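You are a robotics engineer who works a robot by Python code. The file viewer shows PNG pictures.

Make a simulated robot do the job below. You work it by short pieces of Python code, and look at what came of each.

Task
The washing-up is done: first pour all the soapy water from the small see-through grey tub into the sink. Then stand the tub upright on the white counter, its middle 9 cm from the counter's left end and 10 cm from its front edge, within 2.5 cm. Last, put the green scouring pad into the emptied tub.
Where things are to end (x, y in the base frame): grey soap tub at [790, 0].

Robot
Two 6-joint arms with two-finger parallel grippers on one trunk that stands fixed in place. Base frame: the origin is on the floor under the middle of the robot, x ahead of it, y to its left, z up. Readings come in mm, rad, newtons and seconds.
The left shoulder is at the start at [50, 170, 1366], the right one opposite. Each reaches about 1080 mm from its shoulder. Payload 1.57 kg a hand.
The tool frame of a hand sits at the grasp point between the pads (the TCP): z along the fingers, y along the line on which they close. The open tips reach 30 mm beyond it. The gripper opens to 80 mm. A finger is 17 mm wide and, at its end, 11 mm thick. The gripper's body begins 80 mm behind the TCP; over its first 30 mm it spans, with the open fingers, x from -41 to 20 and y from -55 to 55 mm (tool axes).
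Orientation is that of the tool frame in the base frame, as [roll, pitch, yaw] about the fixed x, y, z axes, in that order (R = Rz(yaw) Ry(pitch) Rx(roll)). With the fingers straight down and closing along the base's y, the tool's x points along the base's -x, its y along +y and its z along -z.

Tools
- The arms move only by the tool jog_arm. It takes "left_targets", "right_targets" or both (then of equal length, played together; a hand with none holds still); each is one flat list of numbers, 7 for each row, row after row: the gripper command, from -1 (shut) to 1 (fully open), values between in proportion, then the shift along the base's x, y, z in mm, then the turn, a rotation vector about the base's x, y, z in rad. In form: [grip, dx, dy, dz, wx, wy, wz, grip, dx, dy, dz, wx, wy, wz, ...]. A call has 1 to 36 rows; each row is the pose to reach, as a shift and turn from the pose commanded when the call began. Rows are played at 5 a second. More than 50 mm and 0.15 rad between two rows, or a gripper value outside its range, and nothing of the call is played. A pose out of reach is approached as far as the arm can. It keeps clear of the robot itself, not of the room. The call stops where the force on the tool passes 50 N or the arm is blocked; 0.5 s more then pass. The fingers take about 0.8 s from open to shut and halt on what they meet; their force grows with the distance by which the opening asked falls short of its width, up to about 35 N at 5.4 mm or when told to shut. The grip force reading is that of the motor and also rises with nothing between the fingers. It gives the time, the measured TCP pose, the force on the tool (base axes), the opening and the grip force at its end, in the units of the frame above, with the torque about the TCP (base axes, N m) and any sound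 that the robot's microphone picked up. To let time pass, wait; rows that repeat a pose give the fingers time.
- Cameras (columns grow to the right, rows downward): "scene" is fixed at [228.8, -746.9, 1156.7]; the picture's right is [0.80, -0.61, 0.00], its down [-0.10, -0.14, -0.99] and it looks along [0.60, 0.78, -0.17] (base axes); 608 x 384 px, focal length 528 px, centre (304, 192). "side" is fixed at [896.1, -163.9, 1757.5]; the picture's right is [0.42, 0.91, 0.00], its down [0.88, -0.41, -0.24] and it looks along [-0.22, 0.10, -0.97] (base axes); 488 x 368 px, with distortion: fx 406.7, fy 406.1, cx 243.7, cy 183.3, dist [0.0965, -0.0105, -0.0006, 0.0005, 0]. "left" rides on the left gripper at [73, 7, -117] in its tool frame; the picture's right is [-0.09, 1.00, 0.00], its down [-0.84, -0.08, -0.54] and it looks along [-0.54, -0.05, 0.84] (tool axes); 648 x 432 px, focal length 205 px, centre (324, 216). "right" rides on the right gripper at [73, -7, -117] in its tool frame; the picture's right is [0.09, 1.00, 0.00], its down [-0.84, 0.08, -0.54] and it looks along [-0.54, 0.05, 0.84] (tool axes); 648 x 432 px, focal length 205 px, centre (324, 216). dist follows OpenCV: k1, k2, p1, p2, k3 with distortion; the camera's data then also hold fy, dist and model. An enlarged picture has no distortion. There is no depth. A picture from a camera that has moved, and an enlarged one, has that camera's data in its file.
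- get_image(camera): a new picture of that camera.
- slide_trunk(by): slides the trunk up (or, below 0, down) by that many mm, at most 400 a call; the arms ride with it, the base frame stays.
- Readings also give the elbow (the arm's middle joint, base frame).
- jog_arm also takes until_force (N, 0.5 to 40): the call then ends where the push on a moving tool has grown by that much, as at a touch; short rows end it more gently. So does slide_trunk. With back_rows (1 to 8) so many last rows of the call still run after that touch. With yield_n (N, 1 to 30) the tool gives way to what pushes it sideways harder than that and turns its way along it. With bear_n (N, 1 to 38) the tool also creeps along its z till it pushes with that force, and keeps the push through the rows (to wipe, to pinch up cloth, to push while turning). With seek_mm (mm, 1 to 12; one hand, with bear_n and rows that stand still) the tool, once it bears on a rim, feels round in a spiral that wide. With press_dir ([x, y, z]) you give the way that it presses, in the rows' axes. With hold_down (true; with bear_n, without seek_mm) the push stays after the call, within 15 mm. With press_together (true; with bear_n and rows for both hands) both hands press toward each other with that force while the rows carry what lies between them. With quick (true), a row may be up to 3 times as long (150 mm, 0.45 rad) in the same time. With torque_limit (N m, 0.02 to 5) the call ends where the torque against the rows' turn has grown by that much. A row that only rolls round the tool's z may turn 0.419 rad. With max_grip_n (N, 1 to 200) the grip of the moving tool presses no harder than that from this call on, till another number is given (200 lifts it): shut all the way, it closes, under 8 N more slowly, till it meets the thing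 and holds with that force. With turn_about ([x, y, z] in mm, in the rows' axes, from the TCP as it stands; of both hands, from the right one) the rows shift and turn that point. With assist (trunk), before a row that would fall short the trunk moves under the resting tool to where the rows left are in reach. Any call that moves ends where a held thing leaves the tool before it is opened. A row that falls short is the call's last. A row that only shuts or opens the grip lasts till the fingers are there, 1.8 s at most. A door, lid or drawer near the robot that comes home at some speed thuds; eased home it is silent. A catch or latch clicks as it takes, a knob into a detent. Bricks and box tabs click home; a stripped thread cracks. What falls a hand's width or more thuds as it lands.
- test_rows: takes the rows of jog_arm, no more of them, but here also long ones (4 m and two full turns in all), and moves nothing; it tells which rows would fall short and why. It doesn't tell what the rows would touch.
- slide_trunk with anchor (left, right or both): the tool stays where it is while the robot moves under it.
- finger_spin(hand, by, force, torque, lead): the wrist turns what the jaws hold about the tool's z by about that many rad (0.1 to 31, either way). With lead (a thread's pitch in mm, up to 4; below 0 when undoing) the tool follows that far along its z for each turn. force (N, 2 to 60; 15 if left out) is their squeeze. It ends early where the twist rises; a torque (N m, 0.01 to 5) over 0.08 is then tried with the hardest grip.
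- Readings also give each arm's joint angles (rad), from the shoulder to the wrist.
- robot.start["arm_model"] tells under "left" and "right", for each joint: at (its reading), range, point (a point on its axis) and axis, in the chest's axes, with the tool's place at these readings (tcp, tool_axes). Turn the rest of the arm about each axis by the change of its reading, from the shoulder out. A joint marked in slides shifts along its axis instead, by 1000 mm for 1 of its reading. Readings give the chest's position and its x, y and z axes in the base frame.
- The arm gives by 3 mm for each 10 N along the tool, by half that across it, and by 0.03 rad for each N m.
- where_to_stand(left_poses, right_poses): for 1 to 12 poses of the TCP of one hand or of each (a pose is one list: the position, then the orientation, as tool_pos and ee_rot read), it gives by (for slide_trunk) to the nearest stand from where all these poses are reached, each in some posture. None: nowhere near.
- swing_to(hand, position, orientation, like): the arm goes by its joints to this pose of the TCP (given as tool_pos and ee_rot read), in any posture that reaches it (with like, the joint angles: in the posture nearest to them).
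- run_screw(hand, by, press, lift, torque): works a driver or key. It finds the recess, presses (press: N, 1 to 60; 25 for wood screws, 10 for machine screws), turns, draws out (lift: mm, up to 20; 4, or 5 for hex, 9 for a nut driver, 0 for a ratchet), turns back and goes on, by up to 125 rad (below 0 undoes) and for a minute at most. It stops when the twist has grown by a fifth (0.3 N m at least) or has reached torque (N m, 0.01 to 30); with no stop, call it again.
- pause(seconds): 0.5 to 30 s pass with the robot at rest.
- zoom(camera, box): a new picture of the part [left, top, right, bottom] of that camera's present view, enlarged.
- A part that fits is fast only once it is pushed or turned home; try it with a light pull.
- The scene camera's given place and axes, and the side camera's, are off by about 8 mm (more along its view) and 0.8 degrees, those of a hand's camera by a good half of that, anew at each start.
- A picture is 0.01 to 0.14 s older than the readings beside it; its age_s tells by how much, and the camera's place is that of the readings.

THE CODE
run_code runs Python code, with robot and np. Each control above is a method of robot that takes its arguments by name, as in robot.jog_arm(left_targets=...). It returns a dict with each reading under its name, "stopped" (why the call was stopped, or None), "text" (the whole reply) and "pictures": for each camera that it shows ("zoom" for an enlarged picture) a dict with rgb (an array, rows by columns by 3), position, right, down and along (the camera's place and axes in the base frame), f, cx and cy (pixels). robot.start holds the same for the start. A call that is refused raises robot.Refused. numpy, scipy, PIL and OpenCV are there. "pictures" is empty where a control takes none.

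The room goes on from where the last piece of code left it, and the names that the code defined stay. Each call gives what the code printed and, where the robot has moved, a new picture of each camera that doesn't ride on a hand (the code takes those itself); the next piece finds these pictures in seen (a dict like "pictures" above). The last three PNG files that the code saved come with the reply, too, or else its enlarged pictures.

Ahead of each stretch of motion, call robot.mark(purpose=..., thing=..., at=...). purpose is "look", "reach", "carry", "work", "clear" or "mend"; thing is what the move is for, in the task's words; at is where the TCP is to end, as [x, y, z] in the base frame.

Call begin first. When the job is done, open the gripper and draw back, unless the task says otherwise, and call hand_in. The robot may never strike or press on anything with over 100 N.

Request:
begin()

```text
The code runs in /workdir/runs/start0.
time: 0.0
left_tool_pos: [793.3, 170.3, 1144.8]
left_ee_rot: [-3.141, -0.002, -3.141]
left_wrist_force: [0.9, 0.2, 1.6]
left_moment: [-0.03, 0.0, 0.01]
left_gripper_width: 79.9
left_finger_force: 0.0
left_joint angles: [0.0, 0.0, 0.15, 0.192, 0.0, -1.571, 0.0]
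left_elbow: [692.2, 169.8, 1365.9]
right_tool_pos: [736.9, -355.5, 1144.7]
right_ee_rot: [3.141, -0.001, -3.141]
right_wrist_force: [0.0, 0.0, -0.5]
right_moment: [0.01, -0.04, -0.01]
right_gripper_width: 79.8
right_finger_force: 0.0
right_joint angles: [0.264, 0.0, 0.136, 0.173, 0.0, -1.571, -0.264]
right_elbow: [638.1, -329.2, 1365.1]
trunk travel left (down, up): [-871.0, 99.0]
chest position: [3.2, -0.0, 1365.5]
chest axes: [[1.0, 0.0, -0.0017], [0.0, 1.0, 0.0003], [0.0017, -0.0003, 1.0]]
at 0 s; pictures: scene, side
```

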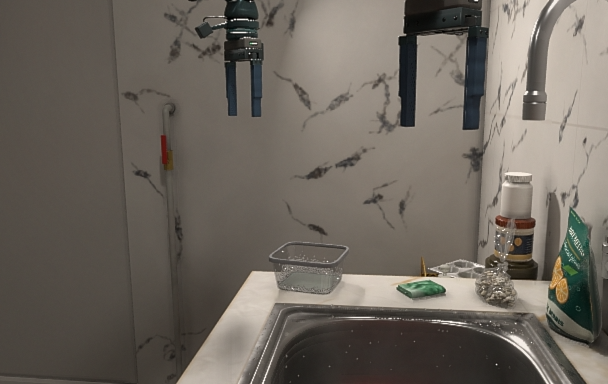

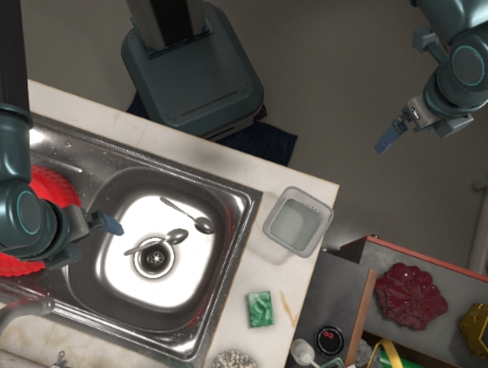

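```python
import json, pickle
from PIL import Image
print(robot.start.keys())
for k,v in robot.start.items():
    if k not in('pictures',): print(k, v)
for k,v in robot.start['pictures'].items():
    print(k,{a:b for a,b in v.items() if a!='rgb'})
L0=robot.get_image(camera='left'); R0=robot.get_image(camera='right')
def sv(p,n,s=1):
    im=Image.fromarray(np.asarray(p['rgb']).astype(np.uint8))
    if s!=1: im=im.resize((int(im.width*s),int(im.height*s)),Image.LANCZOS)
    im.save(n)
sv(L0['pictures']['left'],'L0.png',2); sv(R0['pictures']['right'],'R0.png',2)
sv(robot.start['pictures']['side'],'side0.png',2.5)
for r,k in((L0,'left'),(R0,'right')):
    print({a:b for a,b in r['pictures'][k].items() if a!='rgb'})
```

```text
dict_keys(['stopped', 'text', 'time', 'left_tool_pos', 'left_ee_rot', 'left_wrist_force', 'left_moment', 'left_gripper_width', 'left_finger_force', 'left_joint angles', 'left_elbow', 'right_tool_pos', 'right_ee_rot', 'right_wrist_force', 'right_moment', 'right_gripper_width', 'right_finger_force', 'right_joint angles', 'right_elbow', 'trunk travel left (down, up)', 'chest position', 'chest axes', 'pictures', 'arm_model'])
stopped None
text time: 0.0
left_tool_pos: [793.3, 170.3, 1144.8]
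left_ee_rot: [-3.141, -0.002, -3.141]
left_wrist_force: [0.9, 0.2, 1.6]
left_moment: [-0.03, 0.0, 0.01]
left_gripper_width: 79.9
left_finger_force: 0.0
left_joint angles: [0.0, 0.0, 0.15, 0.192, 0.0, -1.571, 0.0]
left_elbow: [692.2, 169.8, 1365.9]
right_tool_pos: [736.9, -355.5, 1144.7]
right_ee_rot: [3.141, -0.001, -3.141]
right_wrist_force: [0.0, 0.0, -0.5]
right_moment: [0.01, -0.04, -0.01]
right_gripper_width: 79.8
right_finger_force: 0.0
right_joint angles: [0.264, 0.0, 0.136, 0.173, 0.0, -1.571, -0.264]
right_elbow: [638.1, -329.2, 1365.1]
trunk travel left (down, up): [-871.0, 99.0]
chest position: [3.2, -0.0, 1365.5]
chest axes: [[1.0, 0.0, -0.0017], [0.0, 1.0, 0.0003], [0.0017, -0.0003, 1.0]]
time 0.0
left_tool_pos [793.3, 170.3, 1144.8]
left_ee_rot [-3.141, -0.002, -3.141]
left_wrist_force [0.9, 0.2, 1.6]
left_moment [-0.03, 0.0, 0.01]
left_gripper_width 79.9
left_finger_force 0.0
left_joint angles [0.0, 0.0, 0.15, 0.192, 0.0, -1.571, 0.0]
left_elbow [692.2, 169.8, 1365.9]
right_tool_pos [736.9, -355.5, 1144.7]
right_ee_rot [3.141, -0.001, -3.141]
right_wrist_force [0.0, 0.0, -0.5]
right_moment [0.01, -0.04, -0.01]
right_gripper_width 79.8
right_finger_force 0.0
right_joint angles [0.264, 0.0, 0.136, 0.173, 0.0, -1.571, -0.264]
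right_elbow [638.1, -329.2, 1365.1]
trunk travel left (down, up) [-871.0, 99.0]
chest position [3.2, -0.0, 1365.5]
chest axes [[1.0, 0.0, -0.0017], [0.0, 1.0, 0.0003], [0.0017, -0.0003, 1.0]]
arm_model {'left': {'at': [0.0, 0.0, 0.14957, 0.19199, 0.0, -1.5701, 0.0], 'range': [[-1.8675, 1.8675], [0.0, 0.0], [0.0, 0.24435], [0.0, 0.24435], [-2.86234, 2.86234], [-2.00713, 2.00713], [-3.00197, 3.00197]], 'point': [[47.9, 170.4, -109.2], [47.7, 170.4, 0.8], [477.2, 170.4, 1.5], [689.3, 170.4, 1.8], [689.3, 170.4, 1.8], [789.3, 170.4, 2.0], [789.5, 170.4, -63.0]], 'axis': [[-0.0017, 0.0003, 1.0], [0.0, 0.0, 0.0], [1.0, 0.0, 0.0017], [1.0, 0.0, 0.0017], [-1.0, 0.0, -0.0017], [0.0, -1.0, 0.0002], [-0.0023, 0.0002, 1.0]], 'slides': [False, False, True, True, False, False, False], 'tcp': [789.8, 170.3, -218.0], 'tool_axes': [[-1.0, 0.0, -0.0023], [0.0, 1.0, -0.0002], [0.0023, -0.0002, -1.0]]}, 'right': {'at': [0.26442, 0.00017, 0.13666, 0.17244, 0.00017, -1.5701, -0.26442], 'range': [[-1.8675, 1.8675], [0.0, 0.0], [0.0, 0.24435], [0.0, 0.24435], [-2.86234, 2.86234], [-2.00713, 2.00713], [-3.00197, 3.00197]], 'point': [[47.9, -169.6, -109.1], [47.7, -169.6, 0.8], [449.9, -278.5, 1.6], [635.7, -328.8, 1.9], [635.7, -328.8, 1.9], [732.2, -354.9, 2.1], [732.3, -354.9, -62.9]], 'axis': [[0.0017, -0.0003, -1.0], [0.0, 0.0, 0.0], [0.9653, -0.2613, 0.0017], [0.9653, -0.2613, 0.0017], [0.9653, -0.2613, 0.0017], [-0.2613, -0.9653, -0.0003], [0.0023, -0.0004, -1.0]], 'slides': [False, False, True, True, False, False, False], 'tcp': [732.7, -355.0, -217.9], 'tool_axes': [[-1.0, 0.0, -0.0023], [-0.0001, 1.0, -0.0004], [0.0023, -0.0004, -1.0]]}}
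scene {'position': array([ 228.8, -746.9, 1156.7]), 'right': array([ 0.7952, -0.6064,  0.    ]), 'down': array([-0.1037, -0.1359, -0.9853]), 'along': array([ 0.5974,  0.7835, -0.171 ]), 'f': 527.5, 'cx': 304.0, 'cy': 192.0, 'age_s': 0.05}
right {'position': array([ 663.9, -362.2, 1261.6]), 'right': array([-9.040e-02,  9.959e-01,  1.000e-04]), 'down': array([0.8378, 0.076 , 0.5407]), 'along': array([ 0.5385,  0.049 , -0.8411]), 'f': 205.1, 'cx': 324.0, 'cy': 216.0, 'age_s': 0.024}
left {'position': array([ 720. ,  175.7, 1261.4]), 'right': array([ 0.0925,  0.9958, -0.0011]), 'down': array([ 0.8378, -0.0772,  0.5405]), 'along': array([ 0.5381, -0.0508, -0.8414]), 'f': 205.1, 'cx': 324.0, 'cy': 216.0, 'age_s': 0.048}
side {'position': array([ 896.1, -163.9, 1757.5]), 'right': array([0.4239, 0.9057, 0.    ]), 'down': array([ 0.8791, -0.4114, -0.2405]), 'along': array([-0.2179,  0.102 , -0.9706]), 'f': 406.7, 'cx': 243.7, 'cy': 183.3, 'fy': 406.1, 'dist': array([ 0.0965, -0.0105, -0.0006,  0.0005,  0.    ]), 'model': 'radial', 'age_s': 0.044}
{'position': array([ 720. ,  175.7, 1261.4]), 'right': array([ 0.0925,  0.9958, -0.0011]), 'down': array([ 0.8378, -0.0772,  0.5405]), 'along': array([ 0.5381, -0.0508, -0.8414]), 'f': 205.1, 'cx': 324.0, 'cy': 216.0, 'age_s': 0.048}
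{'position': array([ 663.9, -362.2, 1261.6]), 'right': array([-9.040e-02,  9.959e-01,  1.000e-04]), 'down': array([0.8378, 0.076 , 0.5407]), 'along': array([ 0.5385,  0.049 , -0.8411]), 'f': 205.1, 'cx': 324.0, 'cy': 216.0, 'age_s': 0.024}
at 0 s; pictures: L0.png, R0.png, side0.png
```

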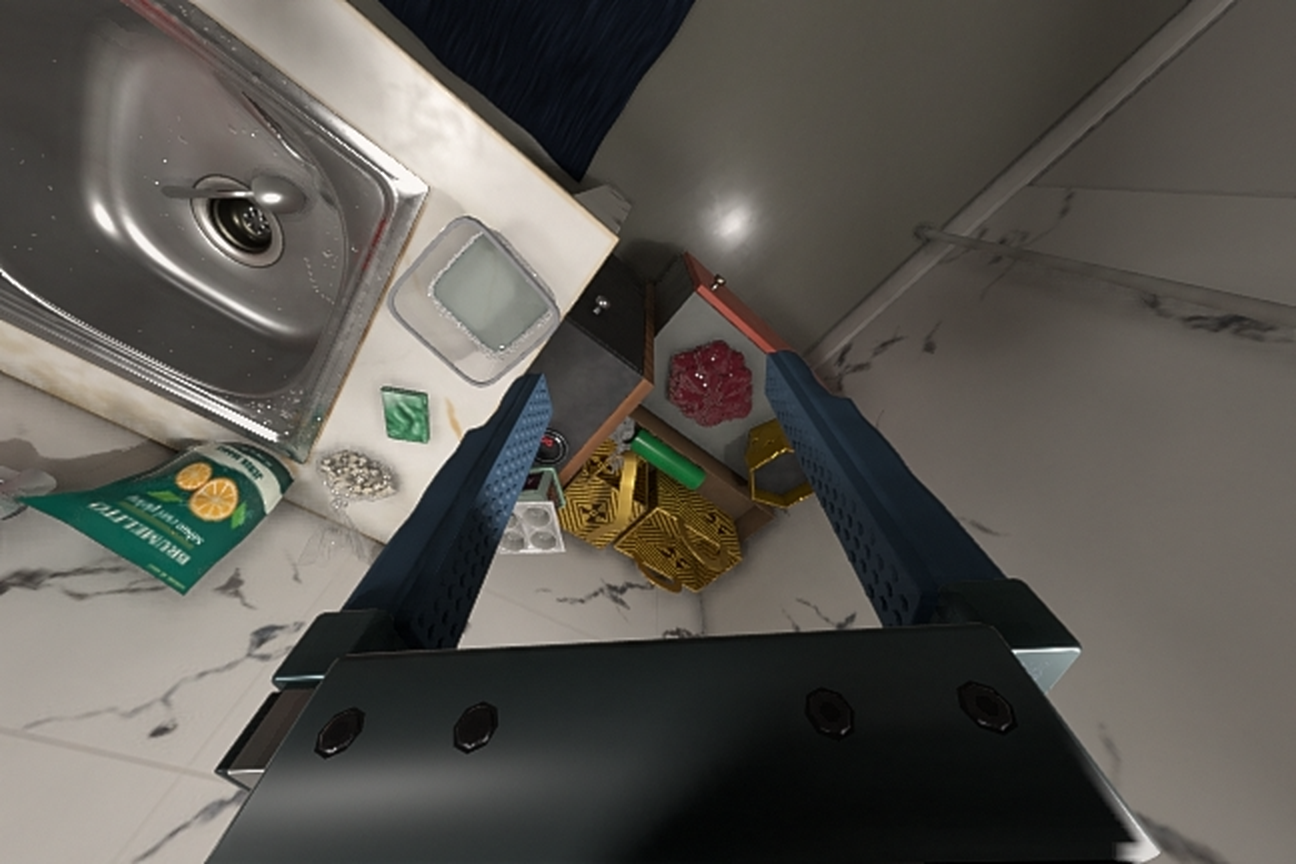

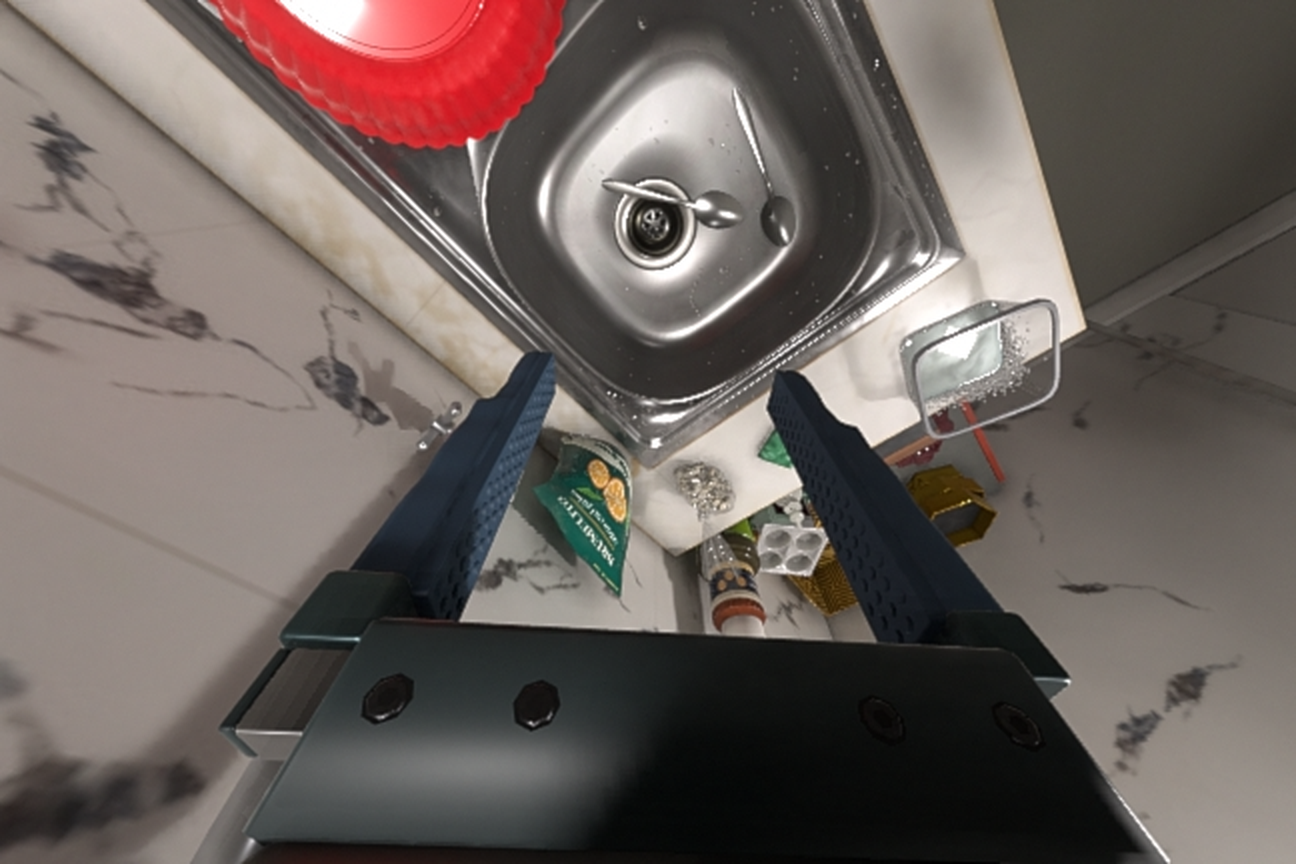

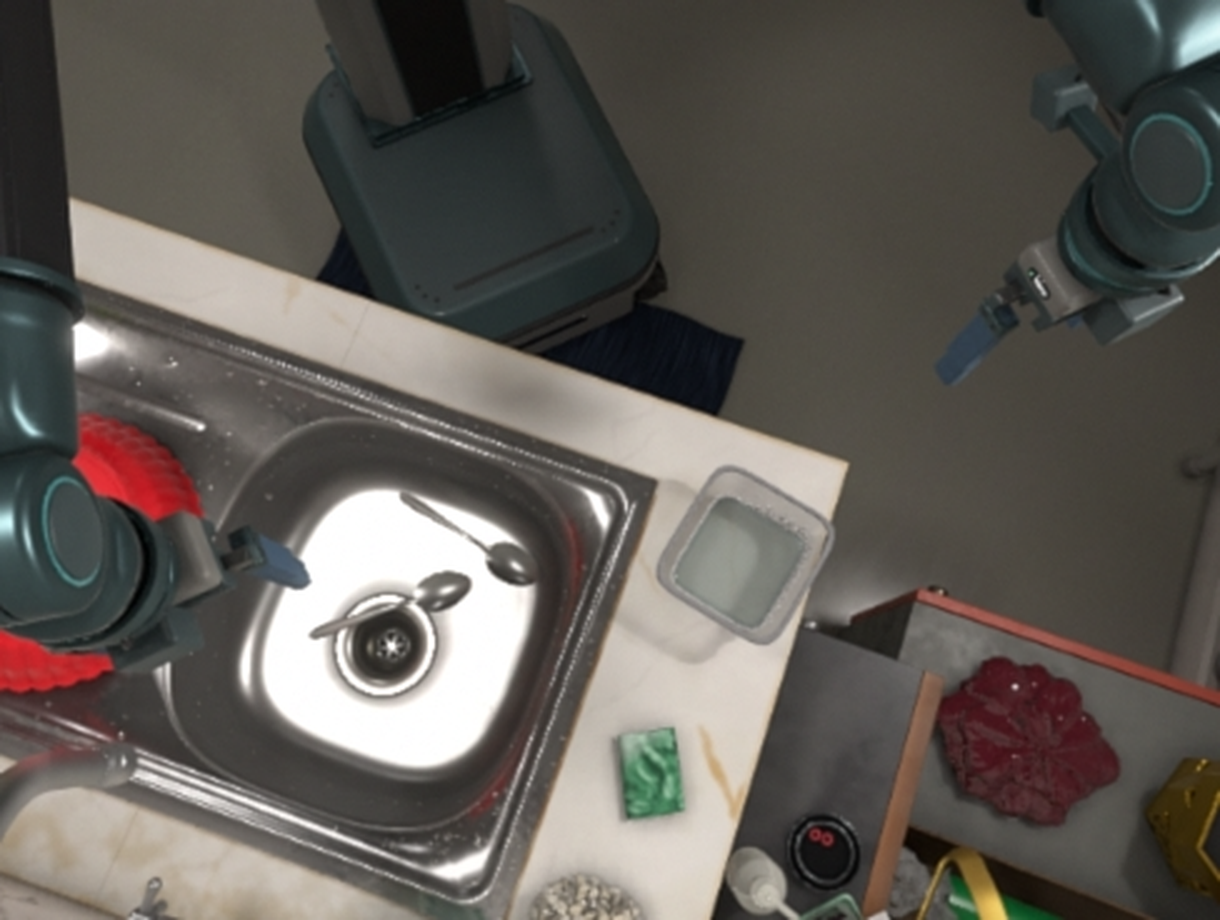

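```python
import cv2
Z={}
def zm(cam,box,name=None):
    r=robot.zoom(camera=cam,box=box); p=r['pictures']['zoom']
    if name: 
        Z[name]=p; sv(p,name+'.png')
    print(name,p['rgb'].shape,{a:b for a,b in p.items() if a!='rgb'})
    return p
zm('side',[250,165,350,265],'zs_tub')
zm('scene',[255,220,365,310],'zc_tub')
zm('left',[180,90,320,210],'zl_tub')
```

```text
zs_tub (372, 488, 3) {'position': array([ 896.1, -163.9, 1757.5]), 'right': array([0.4239, 0.9057, 0.    ]), 'down': array([ 0.8791, -0.4114, -0.2405]), 'along': array([-0.2179,  0.102 , -0.9706]), 'f': 1516.9, 'cx': 35.4, 'cy': 68.1, 'age_s': 0.044}
zc_tub (384, 608, 3) {'position': array([ 228.8, -746.9, 1156.7]), 'right': array([ 0.7952, -0.6064,  0.    ]), 'down': array([-0.1037, -0.1359, -0.9853]), 'along': array([ 0.5974,  0.7835, -0.171 ]), 'f': 2250.7, 'cx': 278.4, 'cy': -119.5, 'age_s': 0.05}
zl_tub (432, 648, 3) {'position': array([ 720. ,  175.7, 1261.4]), 'right': array([ 0.0925,  0.9958, -0.0011]), 'down': array([ 0.8378, -0.0772,  0.5405]), 'along': array([ 0.5381, -0.0508, -0.8414]), 'f': 738.2, 'cx': 590.4, 'cy': 453.6, 'age_s': 0.048}
at 0 s; pictures: zs_tub.png, zc_tub.png, zl_tub.png
```

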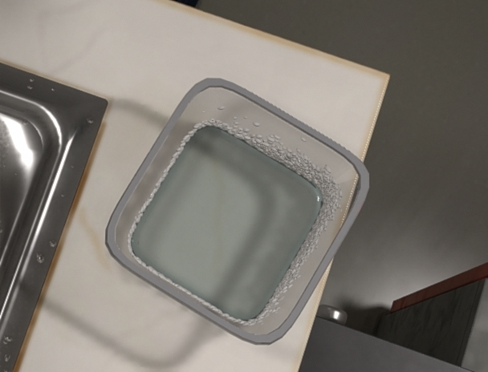

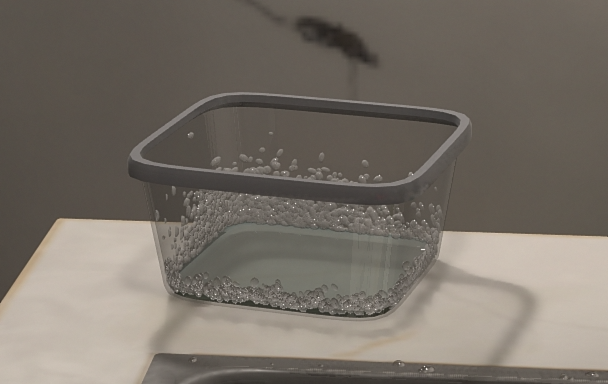

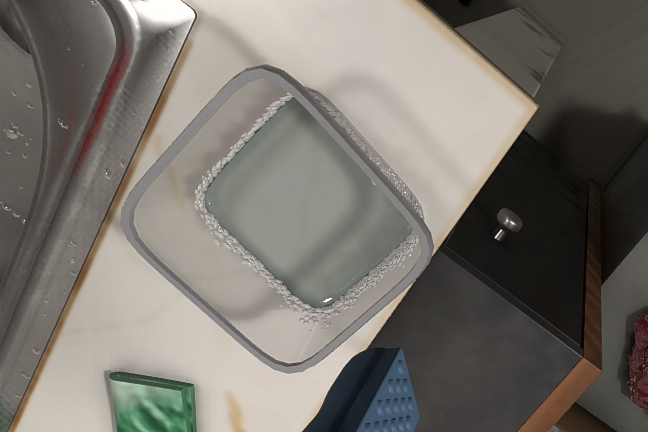

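```python
zm('right',[430,125,560,225],'zr_tub')
zm('side',[225,270,305,350],'zs_pad')
zm('scene',[385,255,485,315],'zc_pad')
```

```text
zr_tub (432, 648, 3) {'position': array([ 663.9, -362.2, 1261.6]), 'right': array([-9.040e-02,  9.959e-01,  1.000e-04]), 'down': array([0.8378, 0.076 , 0.5407]), 'along': array([ 0.5385,  0.049 , -0.8411]), 'f': 885.9, 'cx': -414.7, 'cy': 393.1, 'age_s': 0.024}
zs_pad (372, 488, 3) {'position': array([ 896.1, -163.9, 1757.5]), 'right': array([0.4239, 0.9057, 0.    ]), 'down': array([ 0.8791, -0.4114, -0.2405]), 'along': array([-0.2179,  0.102 , -0.9706]), 'f': 1937.4, 'cx': 143.1, 'cy': -411.2, 'age_s': 0.044}
zc_pad (384, 608, 3) {'position': array([ 228.8, -746.9, 1156.7]), 'right': array([ 0.7952, -0.6064,  0.    ]), 'down': array([-0.1037, -0.1359, -0.9853]), 'along': array([ 0.5974,  0.7835, -0.171 ]), 'f': 3207.3, 'cx': -492.5, 'cy': -373.4, 'age_s': 0.05}
at 0 s; pictures: zr_tub.png, zs_pad.png, zc_pad.png
```

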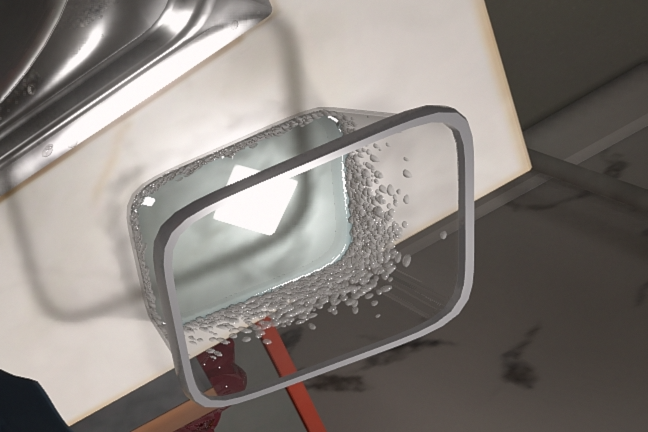

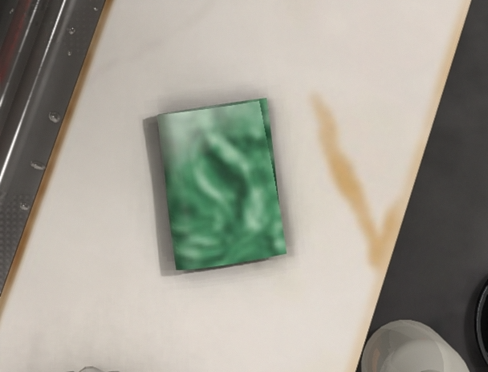

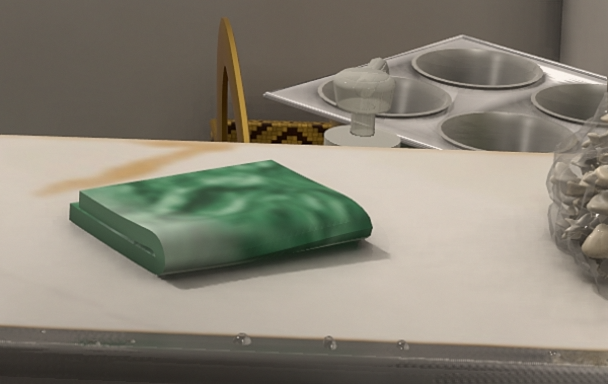

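```python
zm('left',[150,175,270,255],'zl_pad')
zm('scene',[400,0,608,200],'zc_tap')
sv(robot.start['pictures']['scene'],'scene0.png',2)
```

```text
zl_pad (432, 648, 3) {'position': array([ 720. ,  175.7, 1261.4]), 'right': array([ 0.0925,  0.9958, -0.0011]), 'down': array([ 0.8378, -0.0772,  0.5405]), 'along': array([ 0.5381, -0.0508, -0.8414]), 'f': 1107.4, 'cx': 939.6, 'cy': 221.4, 'age_s': 0.048}
zc_tap (384, 608, 3) {'position': array([ 228.8, -746.9, 1156.7]), 'right': array([ 0.7952, -0.6064,  0.    ]), 'down': array([-0.1037, -0.1359, -0.9853]), 'along': array([ 0.5974,  0.7835, -0.171 ]), 'f': 1012.8, 'cx': 24.3, 'cy': 368.6, 'age_s': 0.05}
at 0 s; pictures: zl_pad.png, zc_tap.png, scene0.png
```

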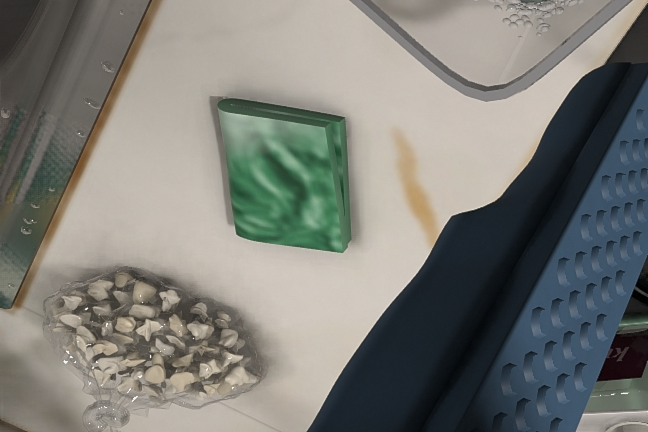

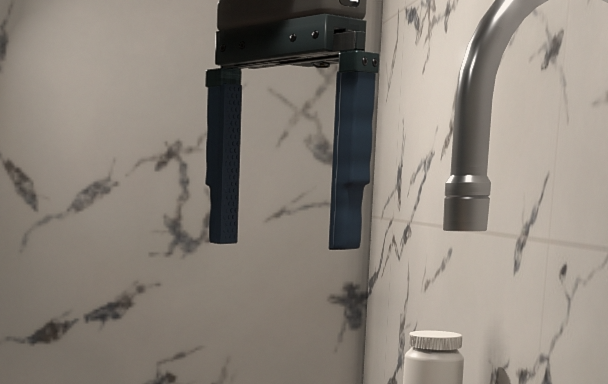

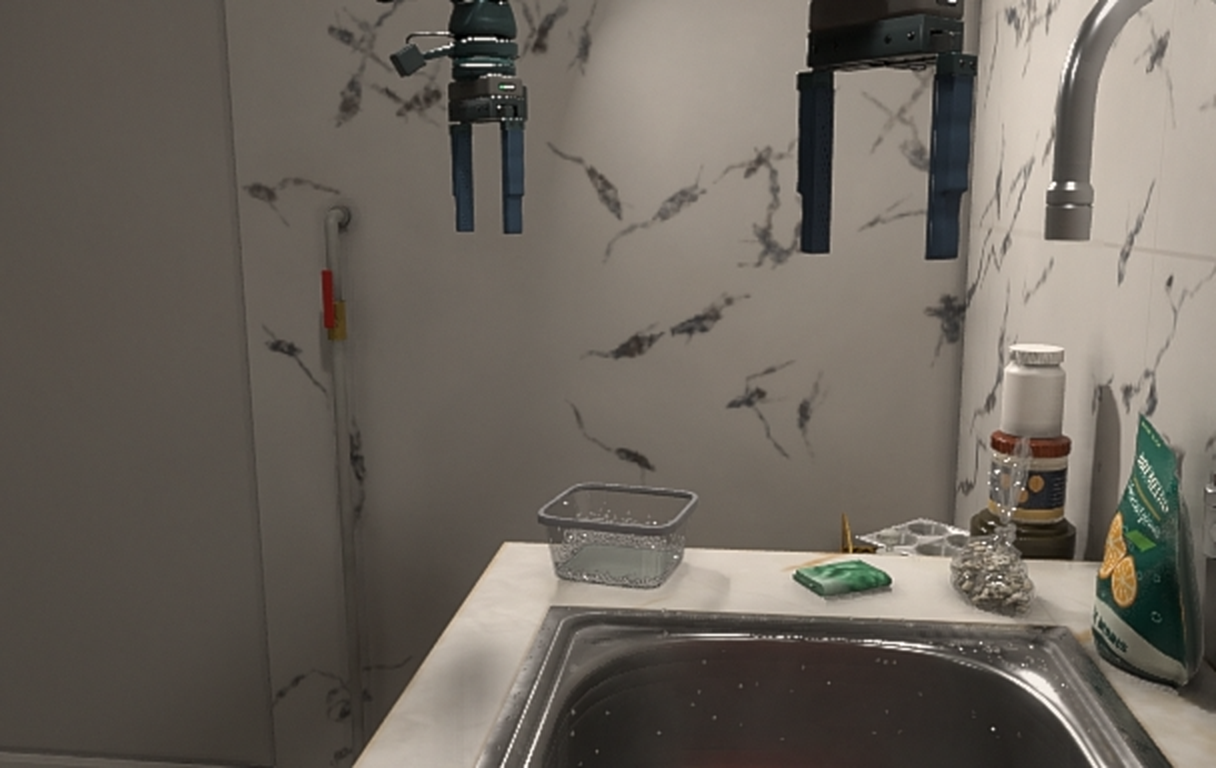

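```python
from scipy.spatial.transform import Rotation as Rot
from scipy.optimize import least_squares
def ray(p,u,v):
    if 'dist' in p and p.get('dist') is not None:
        K=np.array([[p['f'],0,p['cx']],[0,p.get('fy',p['f']),p['cy']],[0,0,1]])
        x,y=cv2.undistortPoints(np.array([[[u,v]]],float),K,np.array(p['dist']))[0,0]
    else: x=(u-p['cx'])/p['f']; y=(v-p['cy'])/p['f']
    d=np.array(p['right'])*x+np.array(p['down'])*y+np.array(p['along'])
    return np.array(p['position'],float),d/np.linalg.norm(d)
def proj(p,X):
    X=np.atleast_2d(X)-np.array(p['position'])
    c=np.stack([X@p['right'],X@p['down'],X@p['along']],1)
    if 'dist' in p and p.get('dist') is not None:
        K=np.array([[p['f'],0,p['cx']],[0,p.get('fy',p['f']),p['cy']],[0,0,1]])
        return cv2.projectPoints(c,np.zeros(3),np.zeros(3),K,np.array(p['dist']))[0][:,0]
    return np.stack([c[:,0]/c[:,2]*p['f']+p['cx'],c[:,1]/c[:,2]*p['f']+p['cy']],1)
def tri(obs):
    A=np.zeros((3,3));b=np.zeros(3);rs=[]
    for p,u,v in obs:
        o,d=ray(p,u,v);M=np.eye(3)-np.outer(d,d);A+=M;b+=M@o;rs.append((o,M))
    X=np.linalg.solve(A,b)
    return X,[round(float(np.linalg.norm(M@(X-o))),1) for o,M in rs]
def onz(p,u,v,z):
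    o,d=ray(p,u,v); return o+d*(z-o[2])/d[2]
np.set_printoptions(precision=1,suppress=True)
feat={'corner':[('zs_tub',390,74),('zc_tub',57,218),('zl_tub',540,105),('zr_tub',532,170)],
'sinkFL':[('zs_tub',108,100),('zc_tub',155,353),('zl_tub',197,12),('zr_tub',272,12)],
'padA':[('zs_pad',260,100),('zc_pad',79,191),('zl_pad',327,126)],
'padB':[('zs_pad',279,254),('zc_pad',272,160),('zl_pad',343,252)],
}
for k,o in feat.items():
    print(k,*tri([(Z[n],u,v) for n,u,v in o]))
    print('  hands+', [ (a[0],b[0],tri([(Z[a[0]],a[1],a[2]),(Z[b[0]],b[1],b[2])])[0]) for i,a in enumerate(o) for b in o[i+1:]])
```

```text
corner [776.1 142.7 809.9] [7.6, 2.8, 0.9, 5.5]
  hands+ [('zs_tub', 'zc_tub', array([779.6, 144. , 809.1])), ('zs_tub', 'zl_tub', array([779.9, 142.5, 799.1])), ('zs_tub', 'zr_tub', array([777.1, 145.2, 804.8])), ('zc_tub', 'zl_tub', array([774.7, 142.6, 812.1])), ('zc_tub', 'zr_tub', array([769.9, 138. , 814.3])), ('zl_tub', 'zr_tub', array([773.1, 142.2, 811.3]))]
sinkFL [715.  -30.4 810.7] [7.1, 2.8, 1.0, 5.8]
  hands+ [('zs_tub', 'zc_tub', array([718.8, -28.4, 810.1])), ('zs_tub', 'zl_tub', array([718.4, -31.7, 807.8])), ('zs_tub', 'zr_tub', array([715.2, -27.3, 800.9])), ('zc_tub', 'zl_tub', array([714.2, -29.8, 812.9])), ('zc_tub', 'zr_tub', array([708.9, -35.1, 815.7])), ('zl_tub', 'zr_tub', array([712.2, -31.3, 810.6]))]
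padA [ 927.9 -118.7  822.7] [4.4, 2.8, 2.6]
  hands+ [('zs_pad', 'zc_pad', array([ 929.7, -117.9,  822.9])), ('zs_pad', 'zl_pad', array([ 930.1, -121.4,  816.6])), ('zc_pad', 'zl_pad', array([ 924.6, -117.7,  824.1]))]
padB [ 993.6 -138.7  823.5] [4.9, 3.6, 2.3]
  hands+ [('zs_pad', 'zc_pad', array([ 994.1, -139.3,  825.1])), ('zs_pad', 'zl_pad', array([ 997.2, -142.6,  814.9])), ('zc_pad', 'zl_pad', array([ 990.8, -136.3,  824.8]))]
at 0 s; pictures: none, as the robot has not moved
```

```python
zm('scene',[205,50,285,125],'zc_lf')
for n in('zs_tub','zc_tub','zl_tub','zr_tub'): sv(Z[n],n+'2.png',2)
import os
for n in('zc_lf.png',): os.utime(n)
```

```text
zc_lf (384, 608, 3) {'position': array([ 228.8, -746.9, 1156.7]), 'right': array([ 0.8, -0.6,  0. ]), 'down': array([-0.1, -0.1, -1. ]), 'along': array([ 0.6,  0.8, -0.2]), 'f': 2700.9, 'cx': 606.1, 'cy': 727.0, 'age_s': 0.05}
at 0 s; pictures: zl_tub2.png, zc_lf.png, zr_tub2.png
```

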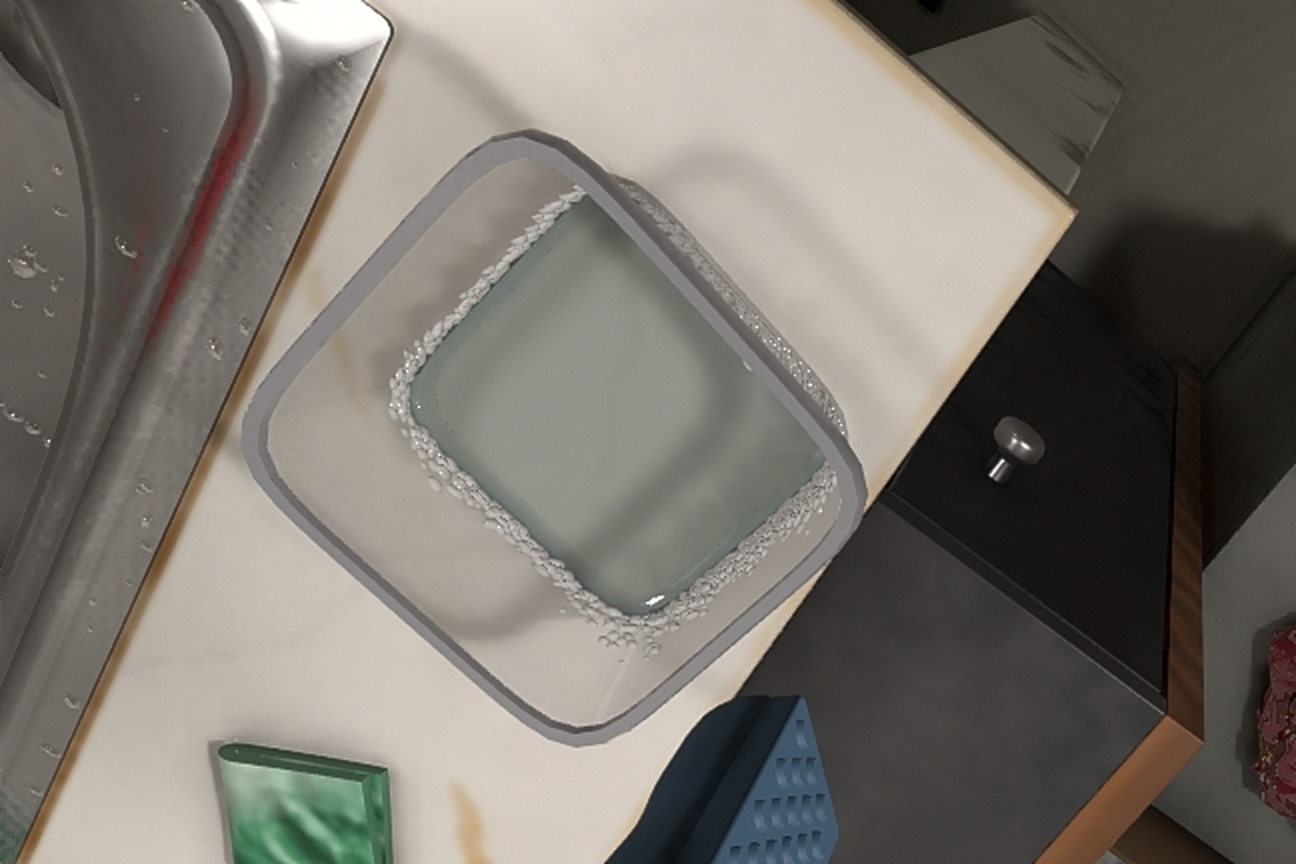

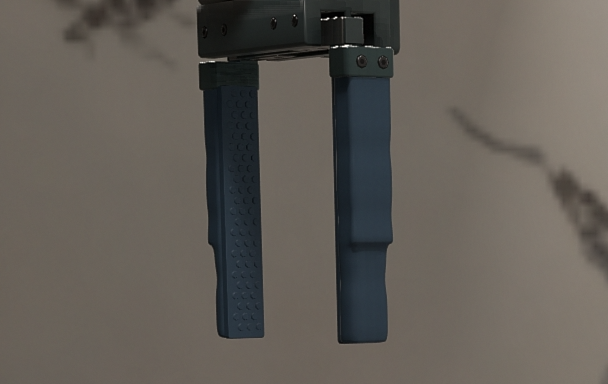

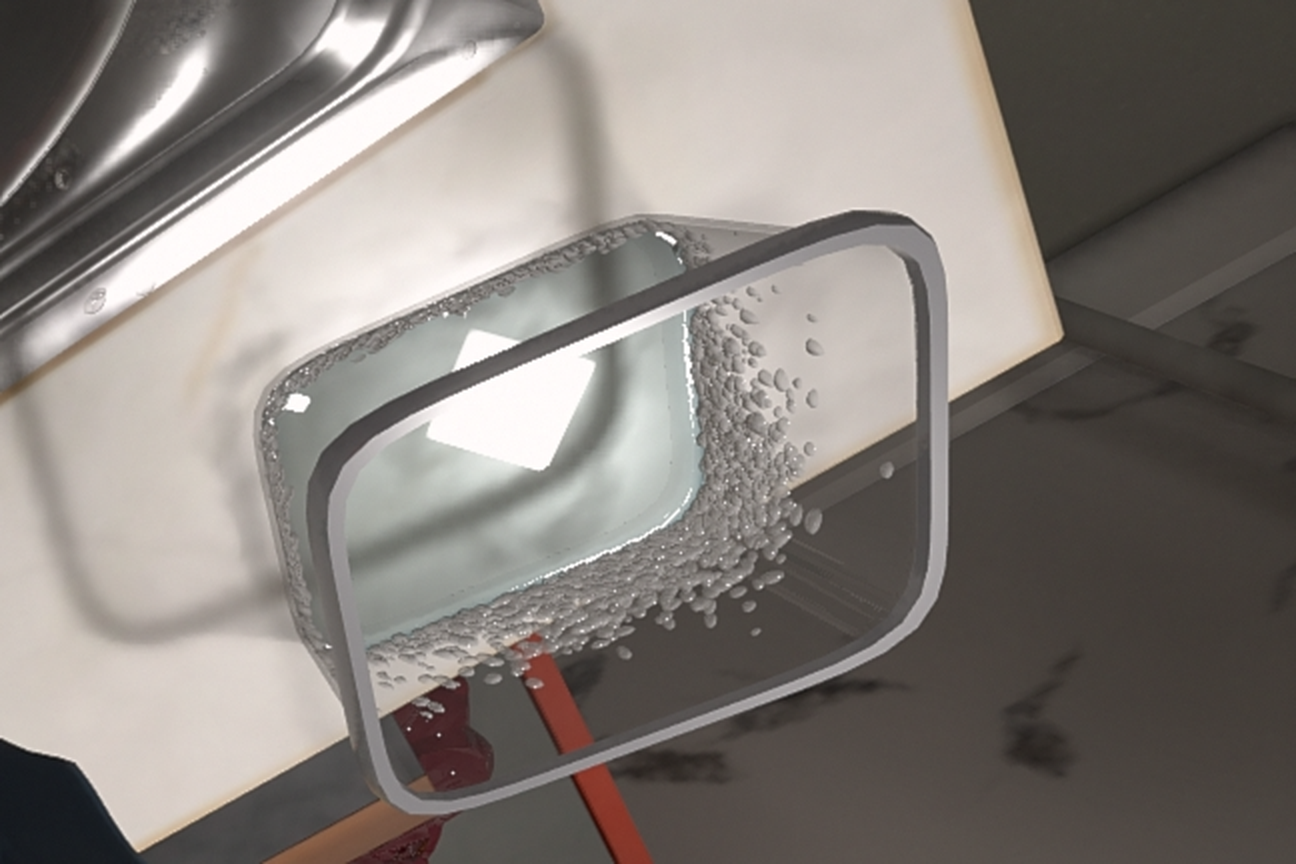

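View /workdir/runs/start0/zs_tub2.png

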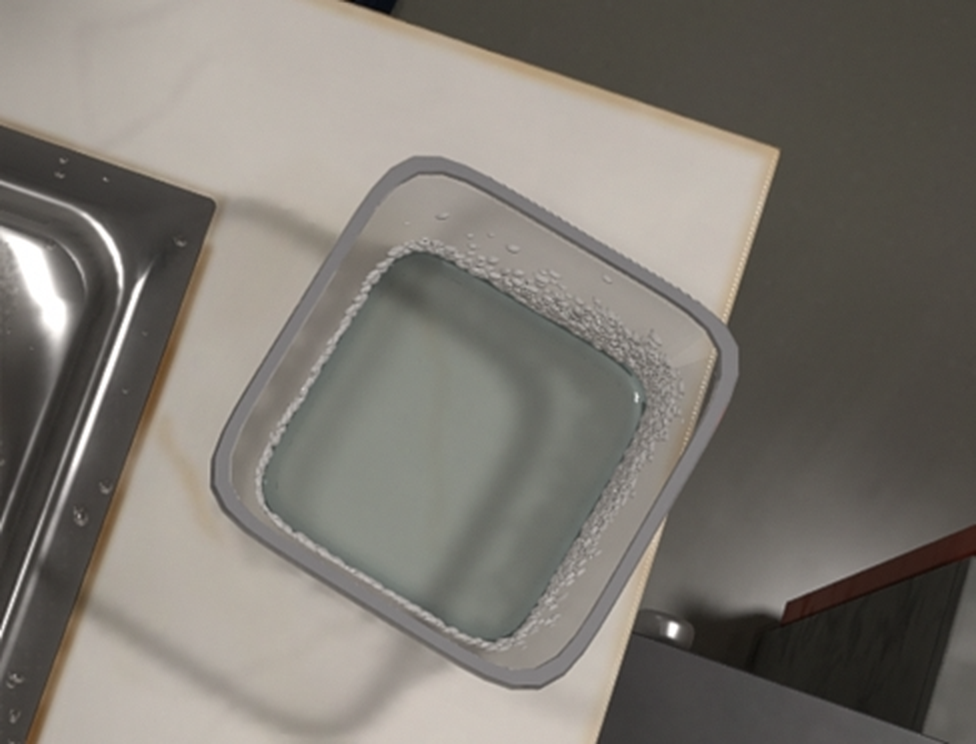

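```python
np.set_printoptions(precision=3,suppress=True)
camof={'s':'side','c':'scene','l':'left','r':'right'}
def corr(p,c):
    q=dict(p); Rm=Rot.from_rotvec(c[3:6]).as_matrix()
    if c is not None:
        q['position']=np.array(p['position'])+c[:3]
        for k in('right','down','along'): q[k]=Rm@np.array(p[k])
    return q
rim={'zl_tub':np.array([(470,152),(380,255),(290,352),(258,388),(243,430),(247,465),(262,490),(400,612),(530,722),(555,742),(580,746),(610,742),(640,722),(740,640),(830,560),(860,520)])/2,
'zs_tub':np.array([(415,156),(440,157),(470,168),(600,240),(715,312),(733,338),(738,370),(730,395),(670,505),(610,610),(575,662)])/2,
'zr_tub':np.array([(935,240),(946,280),(947,420),(946,560),(935,602),(905,635),(490,802),(440,814),(400,808),(380,785)])/2,
'zc_tub':np.array([(207,97),(240,92),(350,99),(445,109),(466,116),(135,150),(170,122)])}
def sdf(P,cx,cy,th,a,b,r):
    c,s=np.cos(th),np.sin(th); d=P[:,:2]-[cx,cy]
    q=np.abs(np.stack([d@[c,s],d@[-s,c]],1))-[a-r,b-r]
    return np.linalg.norm(np.maximum(q,0),axis=1)+np.minimum(q.max(1),0)-r
feat['sinkFL']=[('zs_tub',108,101),('zc_tub',155,353),('zl_tub',197,13),('zr_tub',272,11)]
feat['corner']=[('zs_tub',390,75),('zc_tub',57,218),('zl_tub',539.5,106),('zr_tub',532,169.5)]
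feat['bub']=[('zl_tub',373.5,183.5),('zr_tub',443,235),('zc_tub',190,135),('zs_tub',303.5,139.5)]
feat['drop']=[('zl_tub',107,174),('zr_tub',47.5,150.5),('zs_tub',52.5,244)]
fk=[k for k in feat if k!='drop']
X0=[tri([(Z[n],u,v) for n,u,v in feat[k]])[0] for k in fk]
print({k:tri([(Z[n],u,v) for n,u,v in feat[k]]) for k in feat})
# finger tips seen by scene camera (centre of the tip end faces)
def toolR(r,h): return Rot.from_euler('xyz',r[h+'_ee_rot']).as_matrix()
S=robot.start
tips=[]
for h,n,pts in(('left','zc_lf',[(241,337),(362,342)]),('right','zc_tap',[(224,243),(345,248)])):
    for sg,uv in zip((1,-1),pts):
        X=np.array(S[h+'_tool_pos'])+toolR(S,h)@[0,sg*45.5,30]
        tips.append((n,X,uv)); print(n,proj(Z[n],X),uv)
order='sclr'
def res(x):
    C={k:x[6*i:6*i+6]*[1,1,1,.01,.01,.01] for i,k in enumerate(order)}
    out=[]
    for k in order:
        sp,sr=(5,.008) if k in'sc' else (2.5,.005)
        out+=list(C[k][:3]/sp)+list(C[k][3:]/sr)
    t=x[24:31]
    for n,pts in rim.items():
        q=corr(Z[n],C[n[1]]); P=np.array([onz(q,u,v,t[6]) for u,v in pts])
        out+=list(sdf(P,*t[:6])/(2.5 if n[1]=='c' else 0.8))
    for i,k in enumerate(fk):
        X=x[31+3*i:34+3*i]
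        for n,u,v in feat[k]:
            out+=list((proj(corr(Z[n],C[n[1]]),X)[0]-[u,v])/1.5)
    for n,X,uv in tips: out+=list((proj(corr(Z[n],C['c']),X)[0]-uv)/4)
    return np.array(out)
x0=np.r_[np.zeros(24),820,10,-0.9,70,70,22,880,np.ravel(X0)]
sol=least_squares(res,x0,loss='soft_l1')
x=sol.x; C={k:x[6*i:6*i+6]*[1,1,1,.01,.01,.01] for i,k in enumerate(order)}
print(C); print('tub',x[24:31]); print({k:x[31+3*i:34+3*i] for i,k in enumerate(fk)}); print(np.round(res(x),1))
```

```text
{'corner': (array([776.316, 142.532, 809.868]), [8.0, 3.1, 1.1, 6.0]), 'sinkFL': (array([715.191, -30.564, 810.618]), [7.6, 3.1, 1.2, 6.3]), 'padA': (array([ 927.899, -118.65 ,  822.677]), [4.4, 2.8, 2.6]), 'padB': (array([ 993.621, -138.713,  823.481]), [4.9, 3.6, 2.3]), 'bub': (array([796.517,  57.998, 867.501]), [1.9, 5.8, 3.7, 7.6]), 'drop': (array([ 787.685, -108.992,  811.599]), [4.4, 5.4, 6.9])}
zc_lf [[274.332 363.03 ]] (241, 337)
zc_lf [[396.503 370.137]] (362, 342)
zc_tap [[239.962 258.938]] (224, 243)
zc_tap [[362.522 267.119]] (345, 248)
{'s': array([-0.339, -1.282,  2.103, -0.003,  0.002,  0.003]), 'c': array([ 1.463, -4.978, -3.06 ,  0.001,  0.014, -0.008]), 'l': array([ 1.981, -1.227, -5.96 ,  0.   , -0.001, -0.002]), 'r': array([ 5.898, -1.098, -5.711, -0.007, -0.001, -0.007])}
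tub [821.102  -1.086  -0.988  64.659  61.549  21.345 865.844]
{'corner': array([780.217, 139.329, 800.148]), 'sinkFL': array([717.933, -34.553, 801.753]), 'padA': array([ 930.425, -124.436,  810.3  ]), 'padB': array([ 997.148, -144.122,  810.285]), 'bub': array([800.215,  54.239, 858.041])}
[-0.1 -0.3  0.4 -0.4  0.2  0.4  0.3 -1.  -0.6  0.1  1.7 -1.   0.8 -0.5
 -2.4  0.  -0.3 -0.4  2.4 -0.4 -2.3 -1.3 -0.2 -1.4 -0.3 -0.5  0.4  0.5
 -0.3  0.6  0.4 -0.1 -1.1  0.9 -0.1 -0.6 -0.7  0.6  0.1  0.2  0.  -0.8
 -0.7  0.8  0.1  0.2  0.  -0.5  0.4  0.4 -0.6 -0.1  0.4  0.4 -0.1  0.3
 -0.2  0.3 -0.1  0.3 -0.1 -0.4 -0.2  0.6 -0.5 -0.1 -0.8 -0.3  0.2  0.3
 -0.5  0.3 -0.5  0.9  0.3 -0.2 -0.1 -0.6  0.1  0.6 -0.3  0.2  0.5  0.6
 -0.9  0.5 -0.5 -0.1  0.3  0.2  2.5 -0.2  0.5 -0.1 -0.5 -0.8  0.5 -0.5
 -0.3  0.1  0.1 -0.5 -0.4  0.1  0.5  0.4  0.7  0.5  0.3  0.2  0.2  0.4]
at 0 s; pictures: none, as the robot has not moved
```

```python
pl=zm('left',[240,150,420,270],'zl_f'); pr=zm('right',[240,150,420,270],'zr_f')
for h,n in(('left','zl_f'),('right','zr_f')):
    im=np.array(Z[n]['rgb']).copy(); im=np.clip((im/255.)**0.6*255,0,255).astype(np.uint8); im=cv2.resize(im,None,fx=2,fy=2,interpolation=cv2.INTER_CUBIC)
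    for sy in(1,-1):
        for sx in(1,-1):
            for zz in (30,0,-40):
                X=np.array(S[h+'_tool_pos'])+toolR(S,h)@[sx*8.5,sy*40,zz]
                u,v=proj(Z[n],X)[0]*2; cv2.circle(im,(int(u),int(v)),3,(255,0,0),-1)
                if zz==30: print(h,sx,sy,u,v)
    Image.fromarray(im).save(n+'2.png')
```

```text
zl_f (432, 648, 3) {'position': array([ 720. ,  175.7, 1261.4]), 'right': array([ 0.092,  0.996, -0.001]), 'down': array([ 0.838, -0.077,  0.54 ]), 'along': array([ 0.538, -0.051, -0.841]), 'f': 738.2, 'cx': 302.4, 'cy': 237.6, 'age_s': 0.048}
zr_f (432, 648, 3) {'position': array([ 663.9, -362.2, 1261.6]), 'right': array([-0.09 ,  0.996,  0.   ]), 'down': array([0.838, 0.076, 0.541]), 'along': array([ 0.538,  0.049, -0.841]), 'f': 738.2, 'cx': 302.4, 'cy': 237.6, 'age_s': 0.024}
left 1 1 987.8114751330138 213.83727354495096
left -1 1 980.6983064158927 355.12923879732494
left 1 -1 245.24772074613122 277.85645290357616
left -1 -1 278.46760280069935 412.31300447368517
right 1 1 978.95505295309 274.07031907287046
right -1 1 945.4542470254679 408.7814220192197
right 1 -1 237.31690779268718 211.9582245654642
right -1 -1 244.04296713659375 353.2346512107481
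at 0 s; pictures: zr_f.png, zl_f2.png, zr_f2.png
```

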